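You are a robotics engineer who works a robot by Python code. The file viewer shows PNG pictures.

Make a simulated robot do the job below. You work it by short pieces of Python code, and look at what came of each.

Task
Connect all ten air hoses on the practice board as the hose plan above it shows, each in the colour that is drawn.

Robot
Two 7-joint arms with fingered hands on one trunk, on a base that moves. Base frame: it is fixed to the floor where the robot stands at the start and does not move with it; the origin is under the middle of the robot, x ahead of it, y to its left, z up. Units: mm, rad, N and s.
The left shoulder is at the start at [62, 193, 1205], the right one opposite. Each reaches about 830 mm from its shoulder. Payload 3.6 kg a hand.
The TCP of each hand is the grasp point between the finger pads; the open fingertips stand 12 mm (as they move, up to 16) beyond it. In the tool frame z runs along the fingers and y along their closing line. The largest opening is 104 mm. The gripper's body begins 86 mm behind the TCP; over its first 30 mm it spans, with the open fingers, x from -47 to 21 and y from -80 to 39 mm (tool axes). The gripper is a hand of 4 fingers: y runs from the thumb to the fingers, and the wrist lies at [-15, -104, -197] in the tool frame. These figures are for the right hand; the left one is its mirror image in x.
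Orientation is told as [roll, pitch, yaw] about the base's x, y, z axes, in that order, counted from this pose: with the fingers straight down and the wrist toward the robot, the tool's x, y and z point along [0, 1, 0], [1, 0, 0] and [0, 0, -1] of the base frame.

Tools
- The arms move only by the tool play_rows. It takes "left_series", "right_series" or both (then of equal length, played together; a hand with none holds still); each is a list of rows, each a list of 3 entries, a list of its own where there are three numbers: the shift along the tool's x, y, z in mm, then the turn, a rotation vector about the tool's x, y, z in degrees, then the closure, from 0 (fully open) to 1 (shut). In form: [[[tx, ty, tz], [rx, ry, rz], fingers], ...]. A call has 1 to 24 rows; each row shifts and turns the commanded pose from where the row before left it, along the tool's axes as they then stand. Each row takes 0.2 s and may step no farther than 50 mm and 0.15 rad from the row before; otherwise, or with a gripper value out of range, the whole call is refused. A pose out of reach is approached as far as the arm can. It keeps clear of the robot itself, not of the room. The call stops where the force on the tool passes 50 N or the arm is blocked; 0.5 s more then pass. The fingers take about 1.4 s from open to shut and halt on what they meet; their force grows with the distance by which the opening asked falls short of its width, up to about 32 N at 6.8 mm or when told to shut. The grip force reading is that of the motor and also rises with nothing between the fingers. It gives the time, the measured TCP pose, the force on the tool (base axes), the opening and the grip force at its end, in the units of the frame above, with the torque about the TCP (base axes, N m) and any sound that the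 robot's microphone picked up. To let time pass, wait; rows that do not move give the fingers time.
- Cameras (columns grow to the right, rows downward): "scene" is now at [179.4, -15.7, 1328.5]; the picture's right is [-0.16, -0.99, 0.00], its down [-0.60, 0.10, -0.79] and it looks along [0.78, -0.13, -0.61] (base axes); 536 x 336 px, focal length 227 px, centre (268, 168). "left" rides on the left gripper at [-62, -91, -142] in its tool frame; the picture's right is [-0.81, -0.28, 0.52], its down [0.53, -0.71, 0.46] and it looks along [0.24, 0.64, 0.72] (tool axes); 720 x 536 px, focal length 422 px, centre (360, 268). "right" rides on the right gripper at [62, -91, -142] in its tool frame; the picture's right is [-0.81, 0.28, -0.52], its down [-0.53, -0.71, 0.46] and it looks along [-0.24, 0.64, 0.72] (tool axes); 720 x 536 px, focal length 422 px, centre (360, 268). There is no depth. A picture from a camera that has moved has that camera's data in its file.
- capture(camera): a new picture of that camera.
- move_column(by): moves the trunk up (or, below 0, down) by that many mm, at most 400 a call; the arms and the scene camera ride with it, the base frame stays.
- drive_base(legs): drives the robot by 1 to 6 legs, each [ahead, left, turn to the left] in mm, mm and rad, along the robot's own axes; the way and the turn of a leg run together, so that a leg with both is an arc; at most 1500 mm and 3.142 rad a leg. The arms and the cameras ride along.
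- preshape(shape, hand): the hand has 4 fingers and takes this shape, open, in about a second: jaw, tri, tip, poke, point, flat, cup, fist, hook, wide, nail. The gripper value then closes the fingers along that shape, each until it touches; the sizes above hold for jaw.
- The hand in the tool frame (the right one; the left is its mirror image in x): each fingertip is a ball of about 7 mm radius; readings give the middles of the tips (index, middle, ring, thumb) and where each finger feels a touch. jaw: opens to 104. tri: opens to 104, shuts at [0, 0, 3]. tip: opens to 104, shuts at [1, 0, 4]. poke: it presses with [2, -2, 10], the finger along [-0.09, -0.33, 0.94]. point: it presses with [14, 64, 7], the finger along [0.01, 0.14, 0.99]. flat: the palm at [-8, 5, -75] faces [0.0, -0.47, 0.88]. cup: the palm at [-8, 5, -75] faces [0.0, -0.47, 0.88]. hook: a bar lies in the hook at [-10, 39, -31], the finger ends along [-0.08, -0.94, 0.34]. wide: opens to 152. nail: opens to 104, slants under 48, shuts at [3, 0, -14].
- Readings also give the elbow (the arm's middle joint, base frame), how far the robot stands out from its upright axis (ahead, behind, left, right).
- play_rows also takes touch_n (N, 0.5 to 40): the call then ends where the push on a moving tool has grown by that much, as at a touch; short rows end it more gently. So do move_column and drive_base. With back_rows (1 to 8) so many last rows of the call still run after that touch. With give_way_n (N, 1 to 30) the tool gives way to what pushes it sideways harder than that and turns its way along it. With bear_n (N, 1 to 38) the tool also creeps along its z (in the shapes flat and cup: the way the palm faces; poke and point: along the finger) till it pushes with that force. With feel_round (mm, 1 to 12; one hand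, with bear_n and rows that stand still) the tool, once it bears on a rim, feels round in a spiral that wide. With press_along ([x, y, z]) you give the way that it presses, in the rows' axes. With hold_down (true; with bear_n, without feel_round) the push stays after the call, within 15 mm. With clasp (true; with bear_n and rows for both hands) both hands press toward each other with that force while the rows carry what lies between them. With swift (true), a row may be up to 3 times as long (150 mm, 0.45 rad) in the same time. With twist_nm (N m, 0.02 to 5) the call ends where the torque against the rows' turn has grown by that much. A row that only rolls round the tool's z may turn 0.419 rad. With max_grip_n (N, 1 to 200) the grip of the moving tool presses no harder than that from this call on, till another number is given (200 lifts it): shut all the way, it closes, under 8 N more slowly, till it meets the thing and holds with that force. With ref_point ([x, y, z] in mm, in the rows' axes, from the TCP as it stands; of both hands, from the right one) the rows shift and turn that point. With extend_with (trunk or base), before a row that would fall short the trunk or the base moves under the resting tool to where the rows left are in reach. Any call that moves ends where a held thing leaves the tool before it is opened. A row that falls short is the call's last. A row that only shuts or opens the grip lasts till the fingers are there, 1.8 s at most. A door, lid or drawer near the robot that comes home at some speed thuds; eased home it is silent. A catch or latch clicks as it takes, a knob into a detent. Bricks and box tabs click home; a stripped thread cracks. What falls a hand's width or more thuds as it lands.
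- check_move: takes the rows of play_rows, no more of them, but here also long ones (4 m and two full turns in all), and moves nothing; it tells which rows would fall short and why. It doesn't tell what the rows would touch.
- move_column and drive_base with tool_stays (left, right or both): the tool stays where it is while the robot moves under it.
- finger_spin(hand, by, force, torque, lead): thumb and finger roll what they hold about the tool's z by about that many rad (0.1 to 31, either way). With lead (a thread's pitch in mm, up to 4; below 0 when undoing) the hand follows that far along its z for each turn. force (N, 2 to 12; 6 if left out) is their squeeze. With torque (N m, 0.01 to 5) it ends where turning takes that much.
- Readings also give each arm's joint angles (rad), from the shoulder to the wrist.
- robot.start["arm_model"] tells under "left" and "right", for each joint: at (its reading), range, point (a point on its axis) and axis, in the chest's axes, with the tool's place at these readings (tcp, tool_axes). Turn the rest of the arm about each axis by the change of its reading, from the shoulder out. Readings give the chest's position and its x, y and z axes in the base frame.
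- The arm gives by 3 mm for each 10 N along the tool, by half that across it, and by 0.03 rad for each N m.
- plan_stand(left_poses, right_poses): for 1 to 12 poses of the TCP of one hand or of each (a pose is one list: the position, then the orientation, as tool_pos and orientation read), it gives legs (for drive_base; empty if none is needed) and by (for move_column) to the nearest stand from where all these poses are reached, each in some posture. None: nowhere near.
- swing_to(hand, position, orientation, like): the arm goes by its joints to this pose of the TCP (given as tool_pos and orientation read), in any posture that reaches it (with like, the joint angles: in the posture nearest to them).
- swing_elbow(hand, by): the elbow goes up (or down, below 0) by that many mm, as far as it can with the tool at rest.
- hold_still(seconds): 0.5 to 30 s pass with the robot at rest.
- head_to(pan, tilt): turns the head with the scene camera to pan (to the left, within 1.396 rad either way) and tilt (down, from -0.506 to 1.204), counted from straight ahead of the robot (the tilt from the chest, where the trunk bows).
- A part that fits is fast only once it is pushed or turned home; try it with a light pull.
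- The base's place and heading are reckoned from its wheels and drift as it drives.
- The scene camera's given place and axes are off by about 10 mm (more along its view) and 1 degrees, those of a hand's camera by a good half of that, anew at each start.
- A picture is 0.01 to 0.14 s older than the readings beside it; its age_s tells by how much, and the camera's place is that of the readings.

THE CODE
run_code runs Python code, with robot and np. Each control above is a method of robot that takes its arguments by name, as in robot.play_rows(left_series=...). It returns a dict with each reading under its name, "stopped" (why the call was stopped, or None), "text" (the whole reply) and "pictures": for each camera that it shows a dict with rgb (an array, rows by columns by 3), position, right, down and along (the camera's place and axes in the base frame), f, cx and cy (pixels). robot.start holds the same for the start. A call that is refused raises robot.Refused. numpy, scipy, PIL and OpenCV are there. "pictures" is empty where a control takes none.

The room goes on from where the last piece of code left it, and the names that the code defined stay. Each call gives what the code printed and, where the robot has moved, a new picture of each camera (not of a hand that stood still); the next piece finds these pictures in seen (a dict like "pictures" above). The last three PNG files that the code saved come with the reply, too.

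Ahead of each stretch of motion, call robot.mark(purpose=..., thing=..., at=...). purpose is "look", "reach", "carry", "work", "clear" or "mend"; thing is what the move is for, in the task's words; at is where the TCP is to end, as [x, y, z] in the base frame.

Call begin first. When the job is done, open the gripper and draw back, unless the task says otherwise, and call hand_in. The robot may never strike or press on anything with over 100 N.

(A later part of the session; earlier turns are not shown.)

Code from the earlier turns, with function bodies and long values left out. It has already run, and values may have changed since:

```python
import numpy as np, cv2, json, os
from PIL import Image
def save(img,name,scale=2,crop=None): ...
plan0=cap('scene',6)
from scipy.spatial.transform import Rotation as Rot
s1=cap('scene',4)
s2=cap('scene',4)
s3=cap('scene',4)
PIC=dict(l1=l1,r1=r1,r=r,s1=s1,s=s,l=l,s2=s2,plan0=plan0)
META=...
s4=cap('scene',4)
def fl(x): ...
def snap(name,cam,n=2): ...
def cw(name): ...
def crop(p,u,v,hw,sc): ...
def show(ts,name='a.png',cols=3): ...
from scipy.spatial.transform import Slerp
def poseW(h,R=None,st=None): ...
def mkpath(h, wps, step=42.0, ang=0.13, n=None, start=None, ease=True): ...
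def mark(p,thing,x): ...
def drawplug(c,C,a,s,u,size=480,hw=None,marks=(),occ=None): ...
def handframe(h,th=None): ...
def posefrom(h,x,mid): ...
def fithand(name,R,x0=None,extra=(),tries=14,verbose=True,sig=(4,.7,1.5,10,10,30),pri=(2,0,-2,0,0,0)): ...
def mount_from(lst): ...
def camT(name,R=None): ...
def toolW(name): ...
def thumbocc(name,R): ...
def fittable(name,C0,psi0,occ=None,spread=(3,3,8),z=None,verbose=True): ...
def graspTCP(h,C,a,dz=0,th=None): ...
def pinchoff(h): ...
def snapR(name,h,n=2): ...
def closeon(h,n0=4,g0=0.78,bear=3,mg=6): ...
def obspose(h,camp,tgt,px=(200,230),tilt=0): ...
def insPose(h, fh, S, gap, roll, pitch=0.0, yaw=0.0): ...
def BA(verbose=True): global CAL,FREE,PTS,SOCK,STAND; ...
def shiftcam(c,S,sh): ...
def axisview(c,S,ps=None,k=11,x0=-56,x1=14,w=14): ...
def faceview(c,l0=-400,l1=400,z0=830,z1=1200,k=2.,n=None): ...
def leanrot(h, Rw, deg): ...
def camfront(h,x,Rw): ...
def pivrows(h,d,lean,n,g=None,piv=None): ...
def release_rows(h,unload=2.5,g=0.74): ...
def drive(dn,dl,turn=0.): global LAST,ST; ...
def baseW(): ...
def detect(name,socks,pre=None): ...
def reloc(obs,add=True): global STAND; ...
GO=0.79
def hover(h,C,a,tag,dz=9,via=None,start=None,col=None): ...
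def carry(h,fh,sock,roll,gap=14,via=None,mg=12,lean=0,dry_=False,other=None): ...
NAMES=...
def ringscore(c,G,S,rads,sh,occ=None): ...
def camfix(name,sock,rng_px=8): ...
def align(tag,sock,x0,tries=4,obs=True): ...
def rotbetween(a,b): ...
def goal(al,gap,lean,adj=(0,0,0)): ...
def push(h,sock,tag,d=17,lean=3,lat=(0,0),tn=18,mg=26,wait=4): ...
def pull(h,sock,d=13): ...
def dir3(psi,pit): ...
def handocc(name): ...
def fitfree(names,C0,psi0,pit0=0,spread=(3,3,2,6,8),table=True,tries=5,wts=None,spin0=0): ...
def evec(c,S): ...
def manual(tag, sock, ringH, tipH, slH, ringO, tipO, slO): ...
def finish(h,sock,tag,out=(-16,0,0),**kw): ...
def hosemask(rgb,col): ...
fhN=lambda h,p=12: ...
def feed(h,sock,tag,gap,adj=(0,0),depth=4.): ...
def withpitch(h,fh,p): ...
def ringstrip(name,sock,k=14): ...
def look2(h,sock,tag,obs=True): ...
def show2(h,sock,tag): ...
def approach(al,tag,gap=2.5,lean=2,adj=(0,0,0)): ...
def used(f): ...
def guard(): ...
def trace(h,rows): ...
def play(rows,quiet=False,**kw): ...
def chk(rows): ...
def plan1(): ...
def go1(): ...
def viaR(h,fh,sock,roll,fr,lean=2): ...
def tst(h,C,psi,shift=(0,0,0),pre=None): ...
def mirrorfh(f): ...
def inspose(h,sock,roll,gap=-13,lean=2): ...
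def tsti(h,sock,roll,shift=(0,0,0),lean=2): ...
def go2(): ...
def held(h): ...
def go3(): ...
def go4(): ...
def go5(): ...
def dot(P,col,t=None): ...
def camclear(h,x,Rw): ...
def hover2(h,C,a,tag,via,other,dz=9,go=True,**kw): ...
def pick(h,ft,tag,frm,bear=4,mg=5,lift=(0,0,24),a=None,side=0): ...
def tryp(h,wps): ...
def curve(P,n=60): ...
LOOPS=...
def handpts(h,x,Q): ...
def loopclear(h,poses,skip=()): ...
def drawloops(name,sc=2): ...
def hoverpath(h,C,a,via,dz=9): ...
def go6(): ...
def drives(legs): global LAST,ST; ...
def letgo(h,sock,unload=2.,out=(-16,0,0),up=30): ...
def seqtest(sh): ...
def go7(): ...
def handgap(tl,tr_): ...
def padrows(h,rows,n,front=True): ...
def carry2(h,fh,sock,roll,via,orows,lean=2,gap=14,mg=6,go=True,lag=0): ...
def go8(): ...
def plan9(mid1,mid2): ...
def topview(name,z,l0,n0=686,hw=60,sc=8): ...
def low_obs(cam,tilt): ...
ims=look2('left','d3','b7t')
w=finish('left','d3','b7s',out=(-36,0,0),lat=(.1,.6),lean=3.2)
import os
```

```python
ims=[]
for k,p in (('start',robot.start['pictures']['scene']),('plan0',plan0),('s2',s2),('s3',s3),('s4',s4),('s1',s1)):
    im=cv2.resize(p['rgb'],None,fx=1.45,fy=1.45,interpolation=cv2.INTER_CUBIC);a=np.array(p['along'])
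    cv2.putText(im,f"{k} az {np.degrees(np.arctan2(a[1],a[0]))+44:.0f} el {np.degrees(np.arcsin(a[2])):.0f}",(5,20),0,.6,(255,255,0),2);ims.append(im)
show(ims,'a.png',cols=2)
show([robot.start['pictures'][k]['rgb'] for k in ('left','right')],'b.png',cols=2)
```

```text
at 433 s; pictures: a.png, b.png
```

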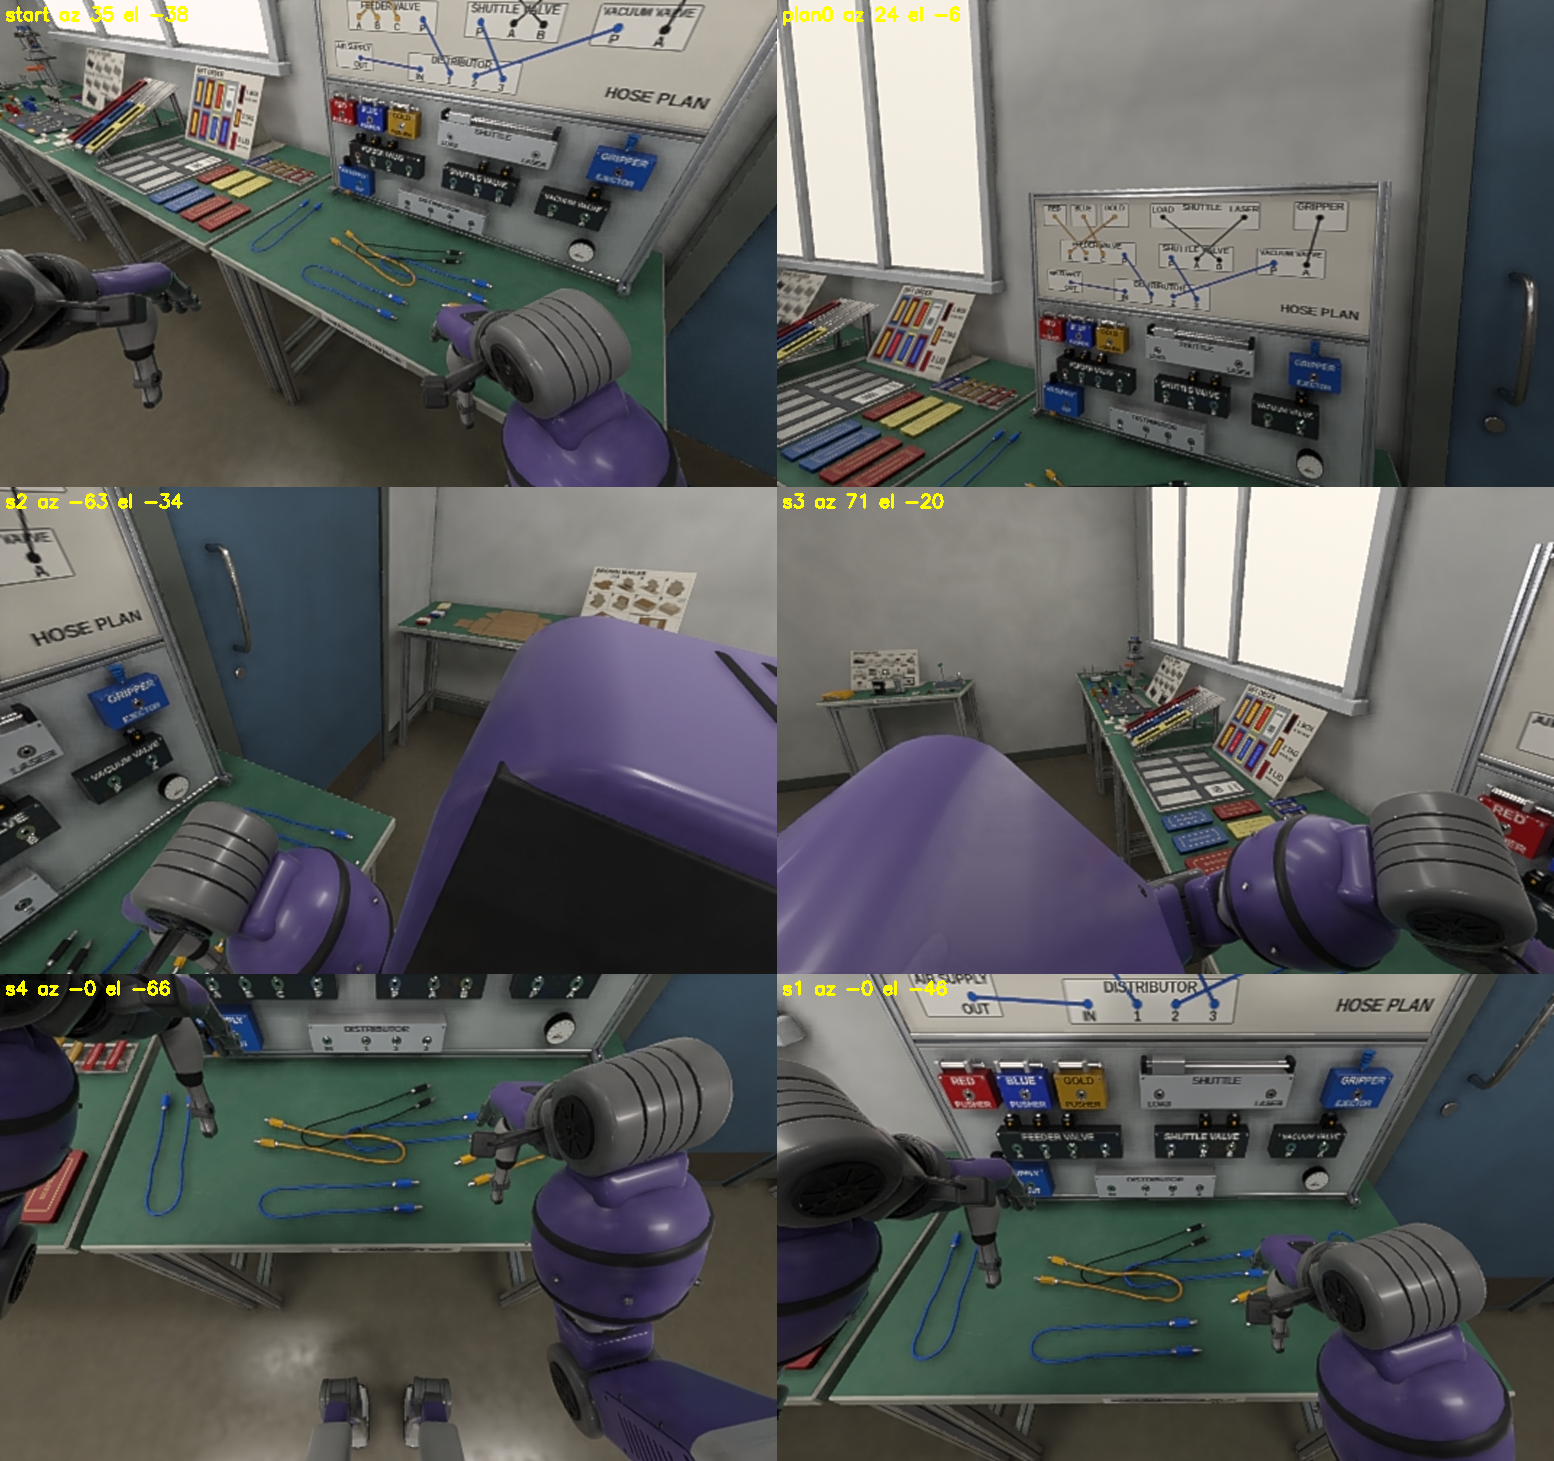

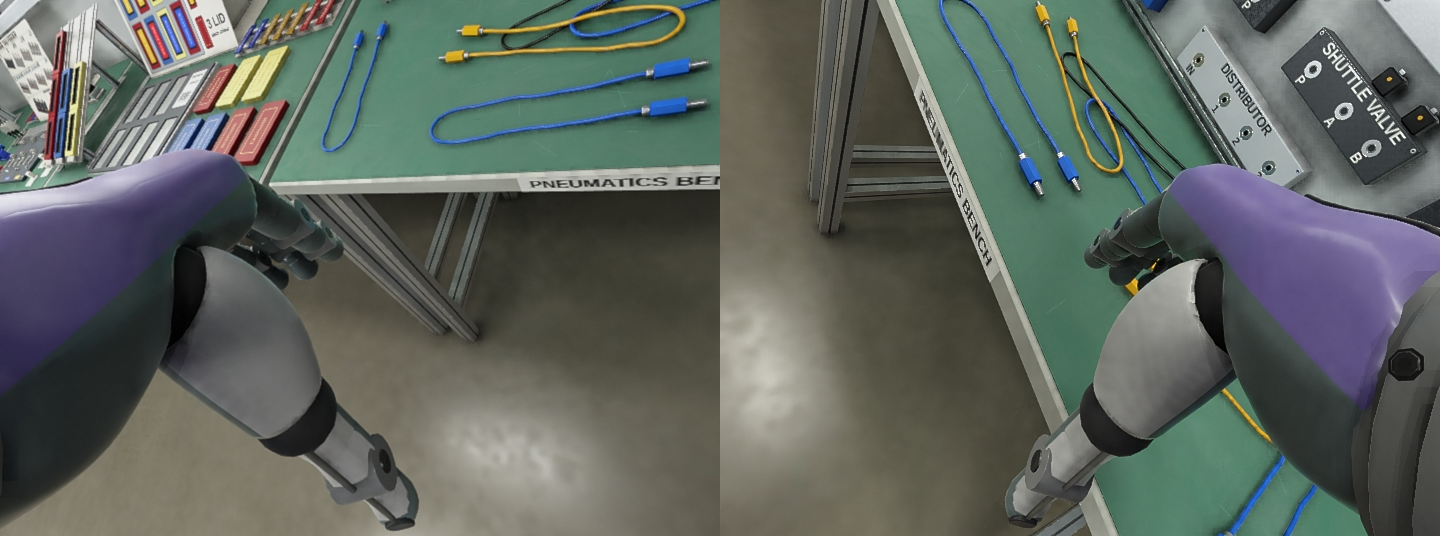

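```python
LOOPS['B4']=curve([(686,-21,980),(656,-21,980),(600,-15,964),(545,0,935),(495,15,900),(468,5,872),(480,-25,865),(540,-55,872),(600,-75,880),(656,-81,883),(686,-81,883)])
def plan10(end,mid):
    h='left';p,Q=poseW(h);Qe=toolW('l37')[1];sl=Slerp([0,1],Rot.from_matrix([Q,Qe]))
    Qr=Rot.from_rotvec([-np.radians(20),0,0]).as_matrix()@Q;s2_=Slerp([0,1],Rot.from_matrix([Qr,Qe]))
    a=mkpath(h,[((610,-95,965),Q,GO),((575,-70,1030),Qr,GO),(mid,s2_(.5).as_matrix(),GO),(end,Qe,GO)],step=40)
    print({k:v for k,v in loopclear(h,trace(h,a)).items() if v[0]<60});t=chk({h:a});return a if 'every row' in t else None
a=plan10((468,72,935),(520,25,1010))
```

```text
{'B3': (46, 0), 'B4': (8, 0)}
check: every row is in reach
left fingertips at the last pose, as now bent (base frame): [[730.0, -78.0, 958.0], [729.0, -37.0, 966.0], [744.0, -25.0, 968.0], [724.0, -53.0, 932.0]]
  left ends at [468.  72. 935.] max n tcp 631 cam 638 min z 920
at 433 s; pictures: scene
```

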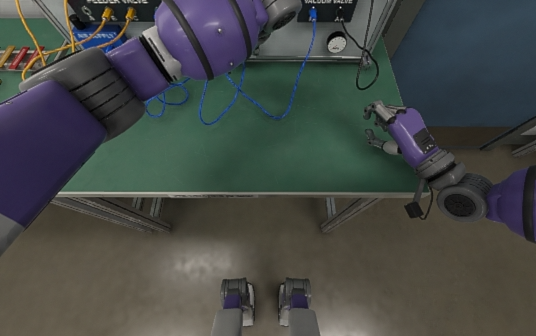

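```python
mark('clear','hose plug in '+NAMES['d3'],np.array([468,72,935.]));play({'left':a});snap('s30','scene',4)
mark('look','the three missing hoses',np.array([-500,100,935.]))
LAST=robot.head_to(pan=0.9,tilt=0.2)
drives([(-200,0,0),(0,0,2.1)]);snap('v1','scene',6)
c=cw('v1');print(c['position'],np.degrees(np.arctan2(c['along'][1],c['along'][0])));save(PIC['v1']['rgb'],'a.png',3)
```

```text
left t 437.8 tcp [468.6  70.7 935.5] yaw/pitch [-100.1  -19.3] F [-0.1 -0.1  0. ] w 22.3 gf 0.0 stop None
    left joints allow a turn about the tool's z of: [0.524, -2.618]
    stops so far: 1, the hardest at 57 N
drive None [-181.2 -136.8  123.7]
[-332.19  -56.79 1378.09] 175.18927631591262
at 446 s; pictures: scene, right, left, a.png
```

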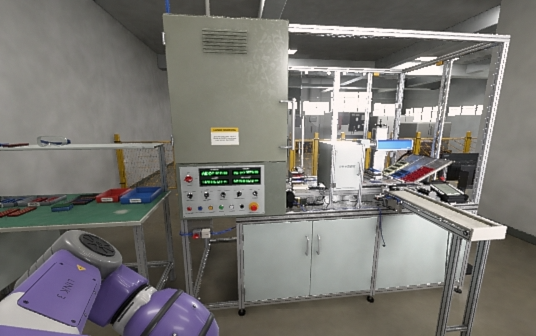

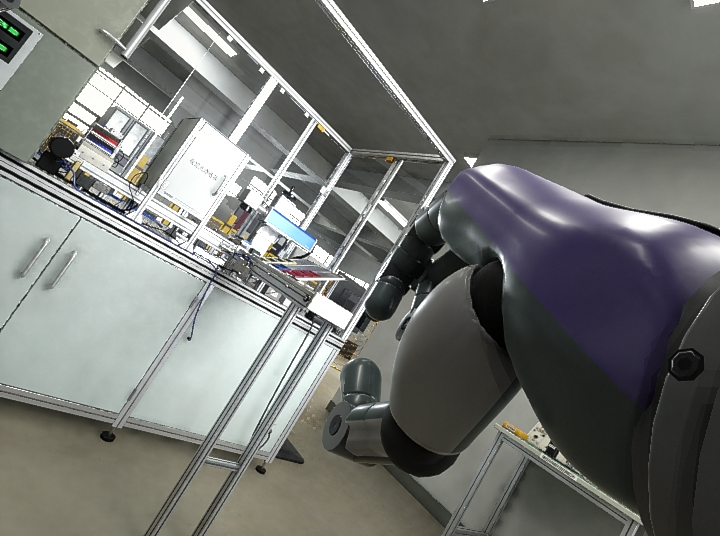

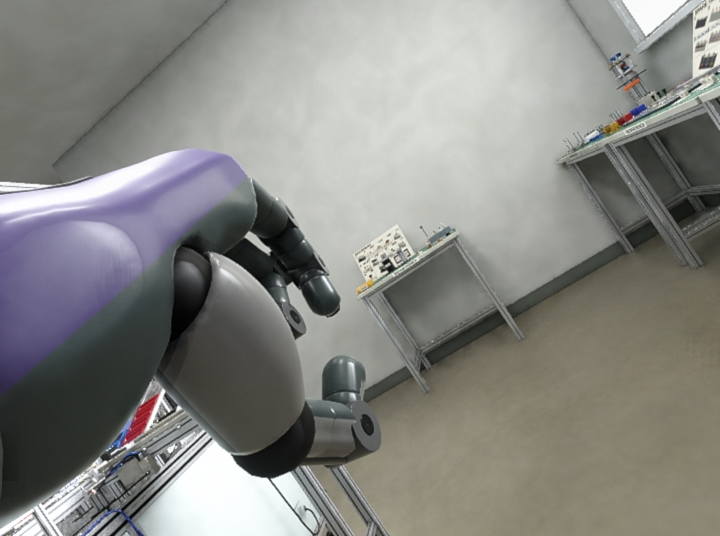

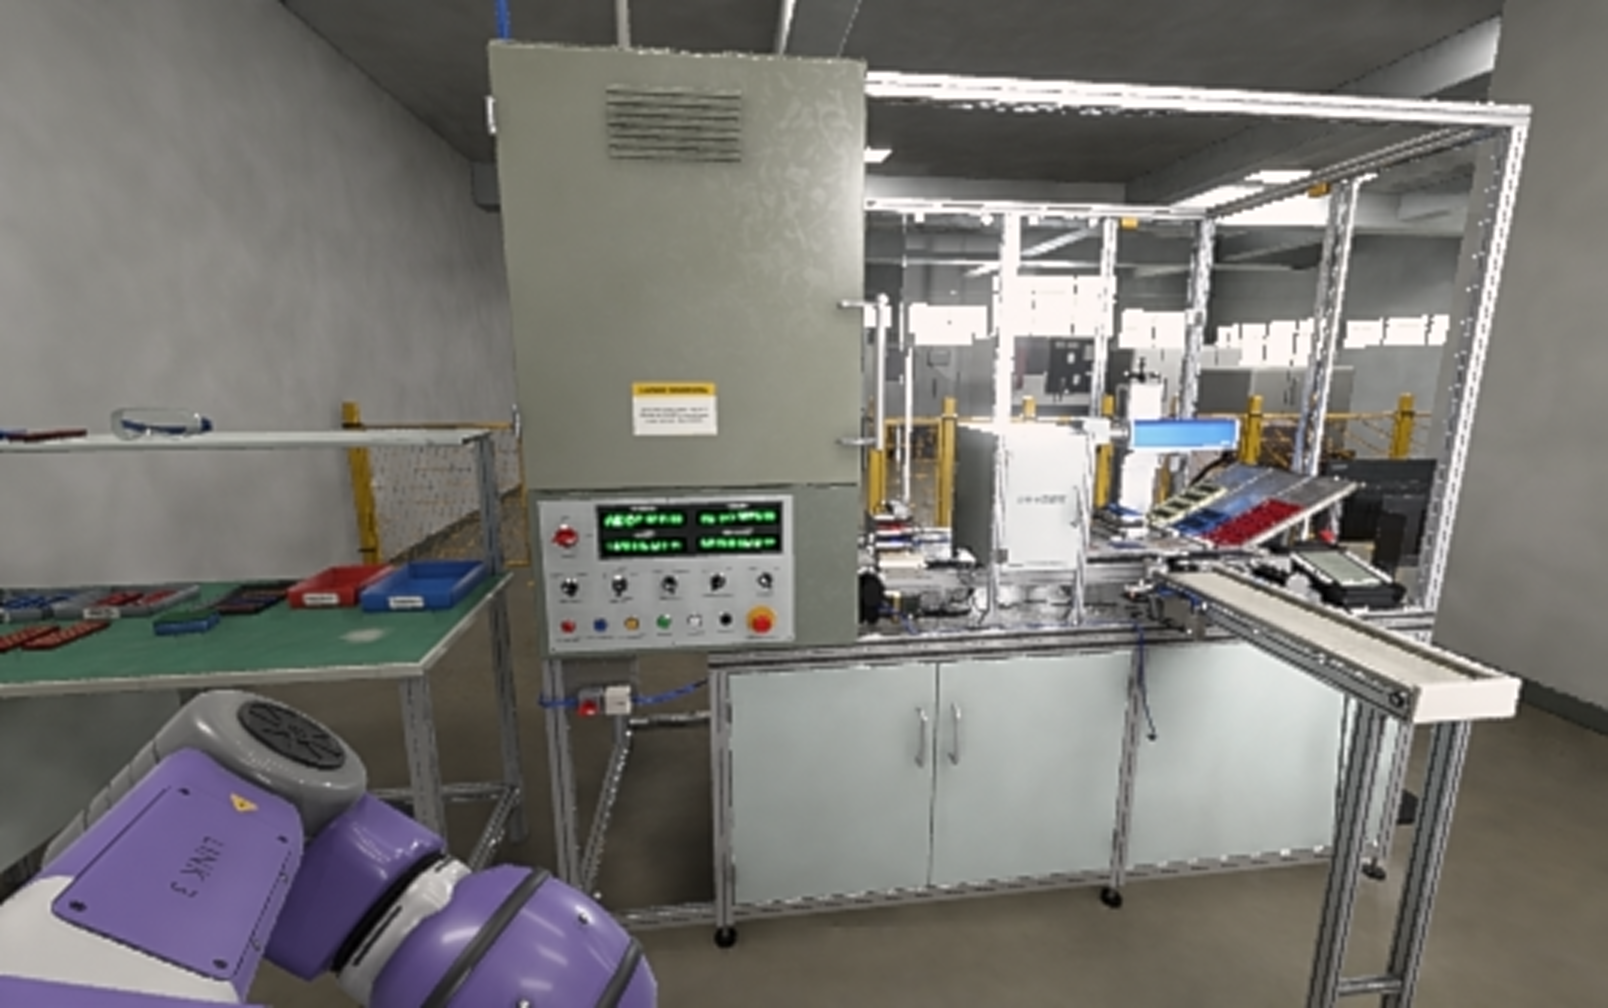

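```python
snapR('v2','left',12);snapR('v3','right',12);snap('v1','scene',16)
show([crop(cw('v2'),405,260,65,6),crop(cw('v2'),645,110,75,5.2),crop(cw('v3'),545,450,65,6),crop(cw('v1'),85,190,85,780/170)],'a.png',cols=2)
```

```text
at 446 s; pictures: a.png
```

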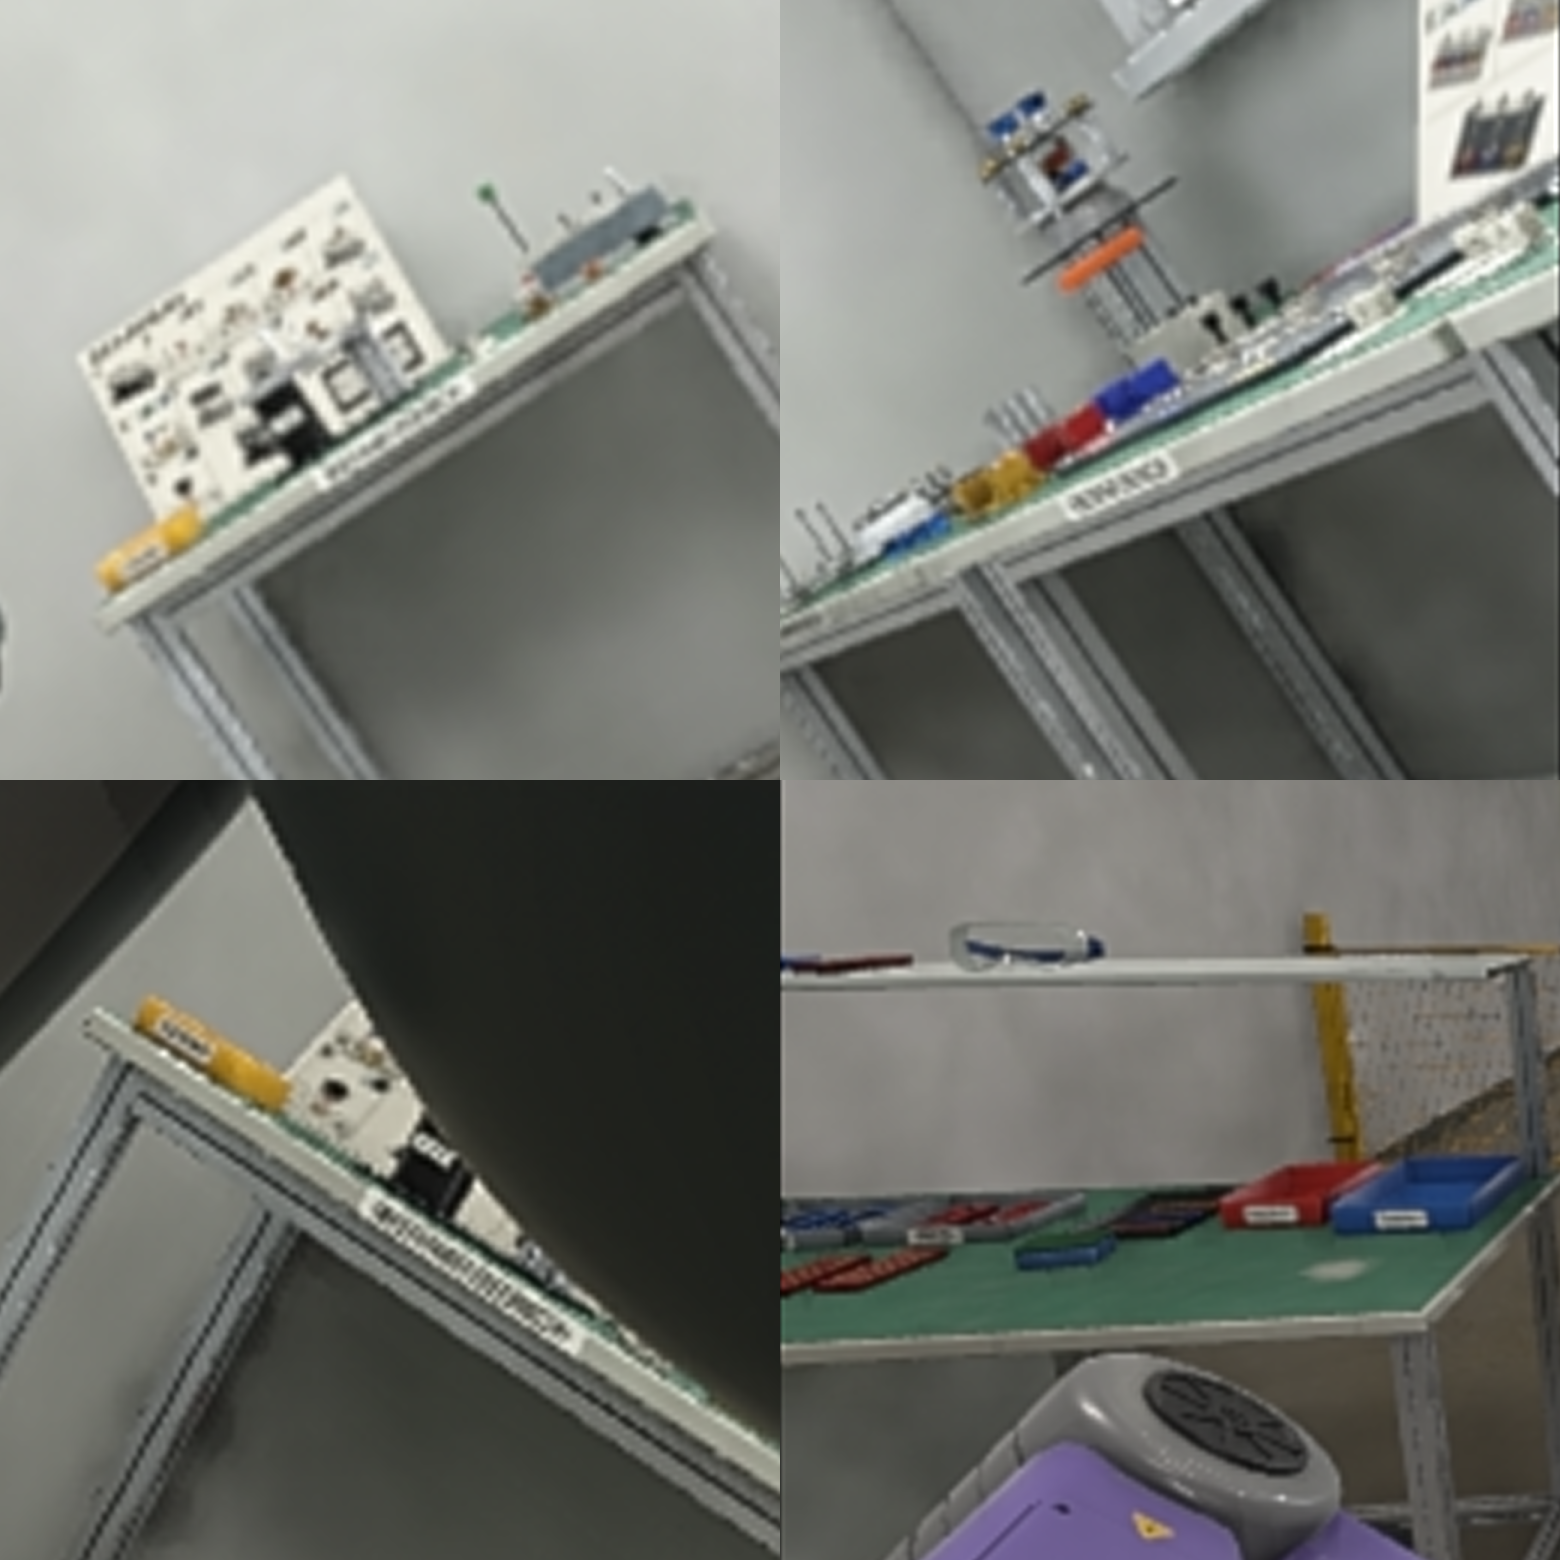

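```python
LAST=robot.head_to(pan=1.39,tilt=0.2);snap('v4','scene',16);save(PIC['v4']['rgb'],'a.png',3)
c=cw('v4');print(c['position'],np.degrees(np.arctan2(c['along'][1],c['along'][0])))
```

```text
[-325.34 -106.15 1378.09] -156.9628740635577
at 447 s; pictures: scene, a.png
```

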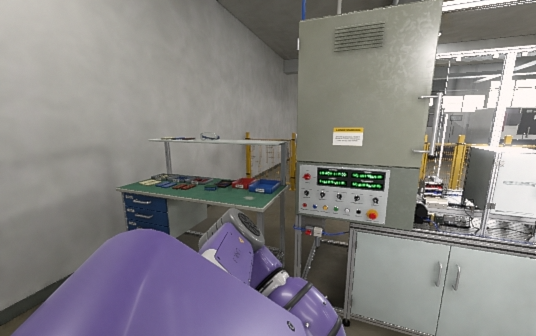

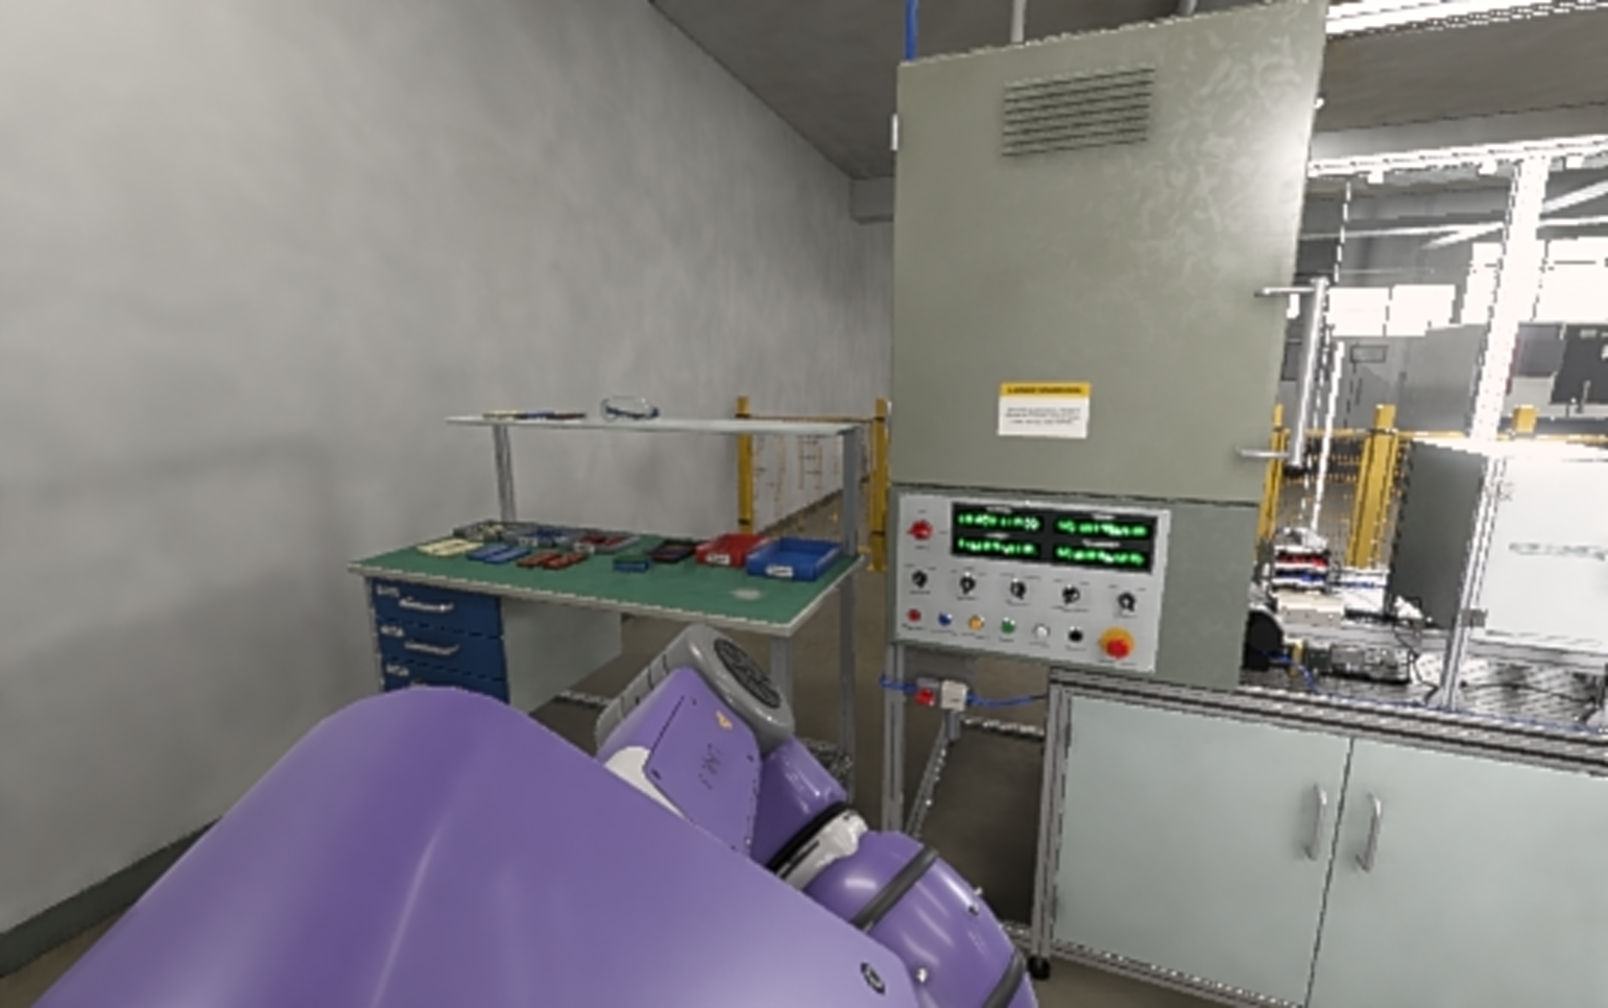

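```python
show([crop(cw('v4'),150,205,40,10),crop(cw('v4'),200,180,40,10)],'b.png',cols=2)
LAST=robot.head_to(pan=-1.39,tilt=0.35);snap('v5','scene',16);save(PIC['v5']['rgb'],'a.png',3)
```

```text
at 450 s; pictures: scene, b.png, a.png
```

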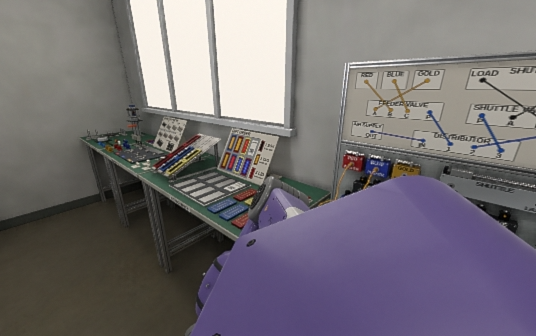

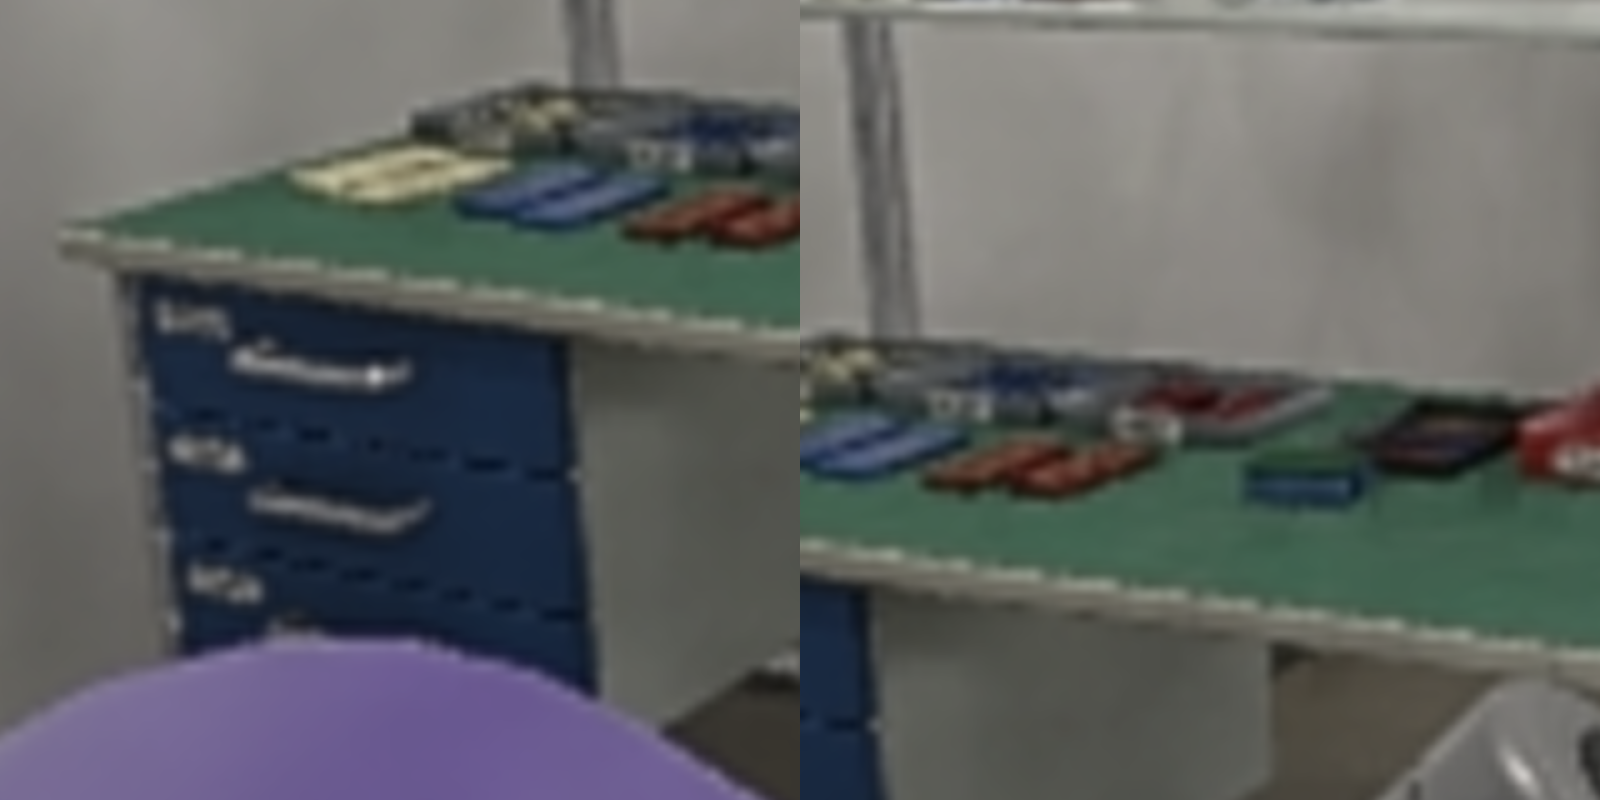

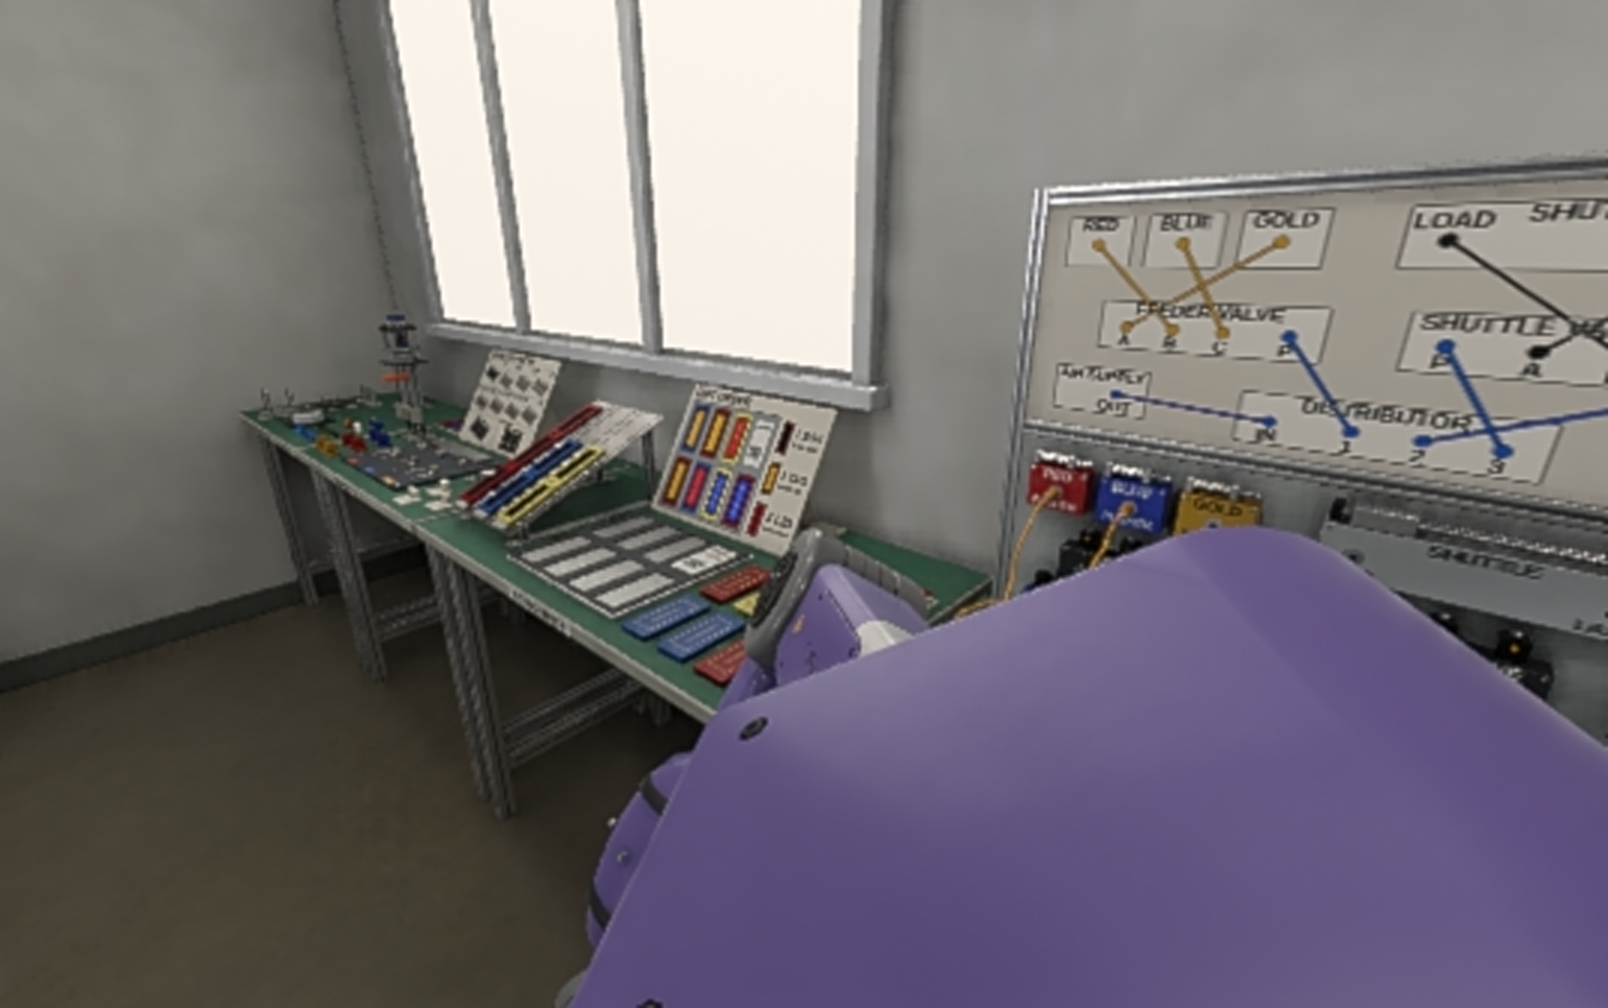

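```python
import os
import inspect
print(list(PIC.keys()))
st=robot.start['pictures']
save(st['scene']['rgb'],'a.png',3)
save(PIC['plan0']['rgb'],'b.png',3)
Image.fromarray(np.hstack([st['left']['rgb'],st['right']['rgb']])).save('c.png')
```

```text
['l1', 'r1', 'r', 's1', 's', 'l', 's2', 'plan0', 'l2', 'r2', 's5', 'l3', 'l4', 'l5', 'l6', 'l7', 'l8', 'l9', 'l10', 'r3', 'l11', 'l12', 'l13', 'l14', 'l15', 'l16', 'l17', 'l18', 'r4', 'l19', 'r5', 'l20', 'r6', 'a1h', 'a1o', 'a2h', 'a2o', 'a3h', 'a3o', 'a4h', 'a4o', 'a5h', 'a5o', 'a6h', 'a6o', 'a7h', 'a7o', 'a8h', 'a8o', 'a9h', 'a9o', 'r7', 'l21', 's6', 'y1a', 'y1c', 'y1l', 'y1ph', 'y1po', 'y1qh', 'y1qo', 'y1rh', 'y1ro', 'y1sh', 'y1so', 'r8', 'l22', 's7', 'r9', 'l23', 's8', 'y2a', 'y2c', 'y2l', 'y2ph', 'y2po', 'y2qh', 'y2qo', 'y2rh', 'y2ro', 'y2sh', 'y2so', 'y2sxh', 'y2sxo', 'l24', 'r10', 's9', 'r11', 'l25', 's10', 'b2a', 'b2c', 'b2l', 'r12', 'l26', 's11', 'b2ph', 'b2po', 'b2qh', 'b2qo', 'b2rh', 'b2ro', 'b2sh', 'b2so', 'b2sxh', 'b2sxo', 's12', 'r13', 'r14', 'l27', 's13', 'k1a', 'k1c', 'k1l', 'k1ph', 'k1po', 'k1qh', 'k1qo', 'k1rh', 'k1ro', 'k1sh', 'k1so', 'k1sxh', 'k1sxo', 's14', 'l28', 'r15', 'k2A', 'k2c', 'k2l', 'k2ph', 'k2po', 'k2qh', 'k2qo', 'k2rh', 'k2ro', 'k2sh', 'k2so', 'k2sxh', 'k2sxo', 's15', 'l29', 'r16', 'b2A', 's16', 'l30', 'b3N', 'b3M', 'b3O', 's17', 'b3A', 'b3c', 'b3l', 's18', 'l31', 'r17', 'b3ph', 'b3po', 'b3qh', 'b3qo', 'b3rh', 'b3ro', 'b3sh', 'b3so', 'b3sxh', 'b3sxo', 's19', 'l32', 'b4A', 'b4Ao', 'b4c', 'b4l', 'b4ph', 'b4po', 'b4qh', 'b4qo', 'b4rh', 'b4ro', 'b4sh', 'b4so', 'b4sxh', 'b4sxo', 's20', 'l33', 'r18', 'b5A', 'b5c', 'b5l', 'b5ph', 'b5po', 'b5qh', 'b5qo', 'b5rh', 'b5ro', 'b5sh', 'b5so', 'b5sxh', 'b5sxo', 's21', 'l34', 'r19', 'y2A', 's22', 'l35', 'r20', 's23', 'l36', 'r21', 's24', 'l37', 'r22', 'b6N', 'b6O',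 'b6A', 'b6c', 'b6l', 'b6ph', 'b6po', 'b6qh', 'b6qo', 'b6rh', 'b6ro', 'b6sh', 'b6so', 'b6sxh', 'b6sxo', 's25', 'l38', 'r23', 'y3N', 'y3O', 's26', 'y3A', 's27', 'y3P', 'y3Q', 'y3B', 'y3Br', 'y3C', 'y3c', 'y3l', 'y3ph', 'y3po', 'y3qh', 'y3qo', 'y3rh', 'y3ro', 'y3sh', 'y3so', 'y3sxh', 'y3sxo', 's28', 'l39', 'r24', 'b7A', 'r25', 'b7c', 'b7l', 'b7ph', 'b7po', 'b7qh', 'b7qo', 'b7rh', 'b7ro', 'b7th', 'b7to', 'b7sh', 'b7so', 'b7sxh', 'b7sxo', 's29', 'l40', 'r26', 's30', 'v1', 'v2', 'v3', 'v4', 'v5']
at 450 s; pictures: a.png, b.png, c.png
```

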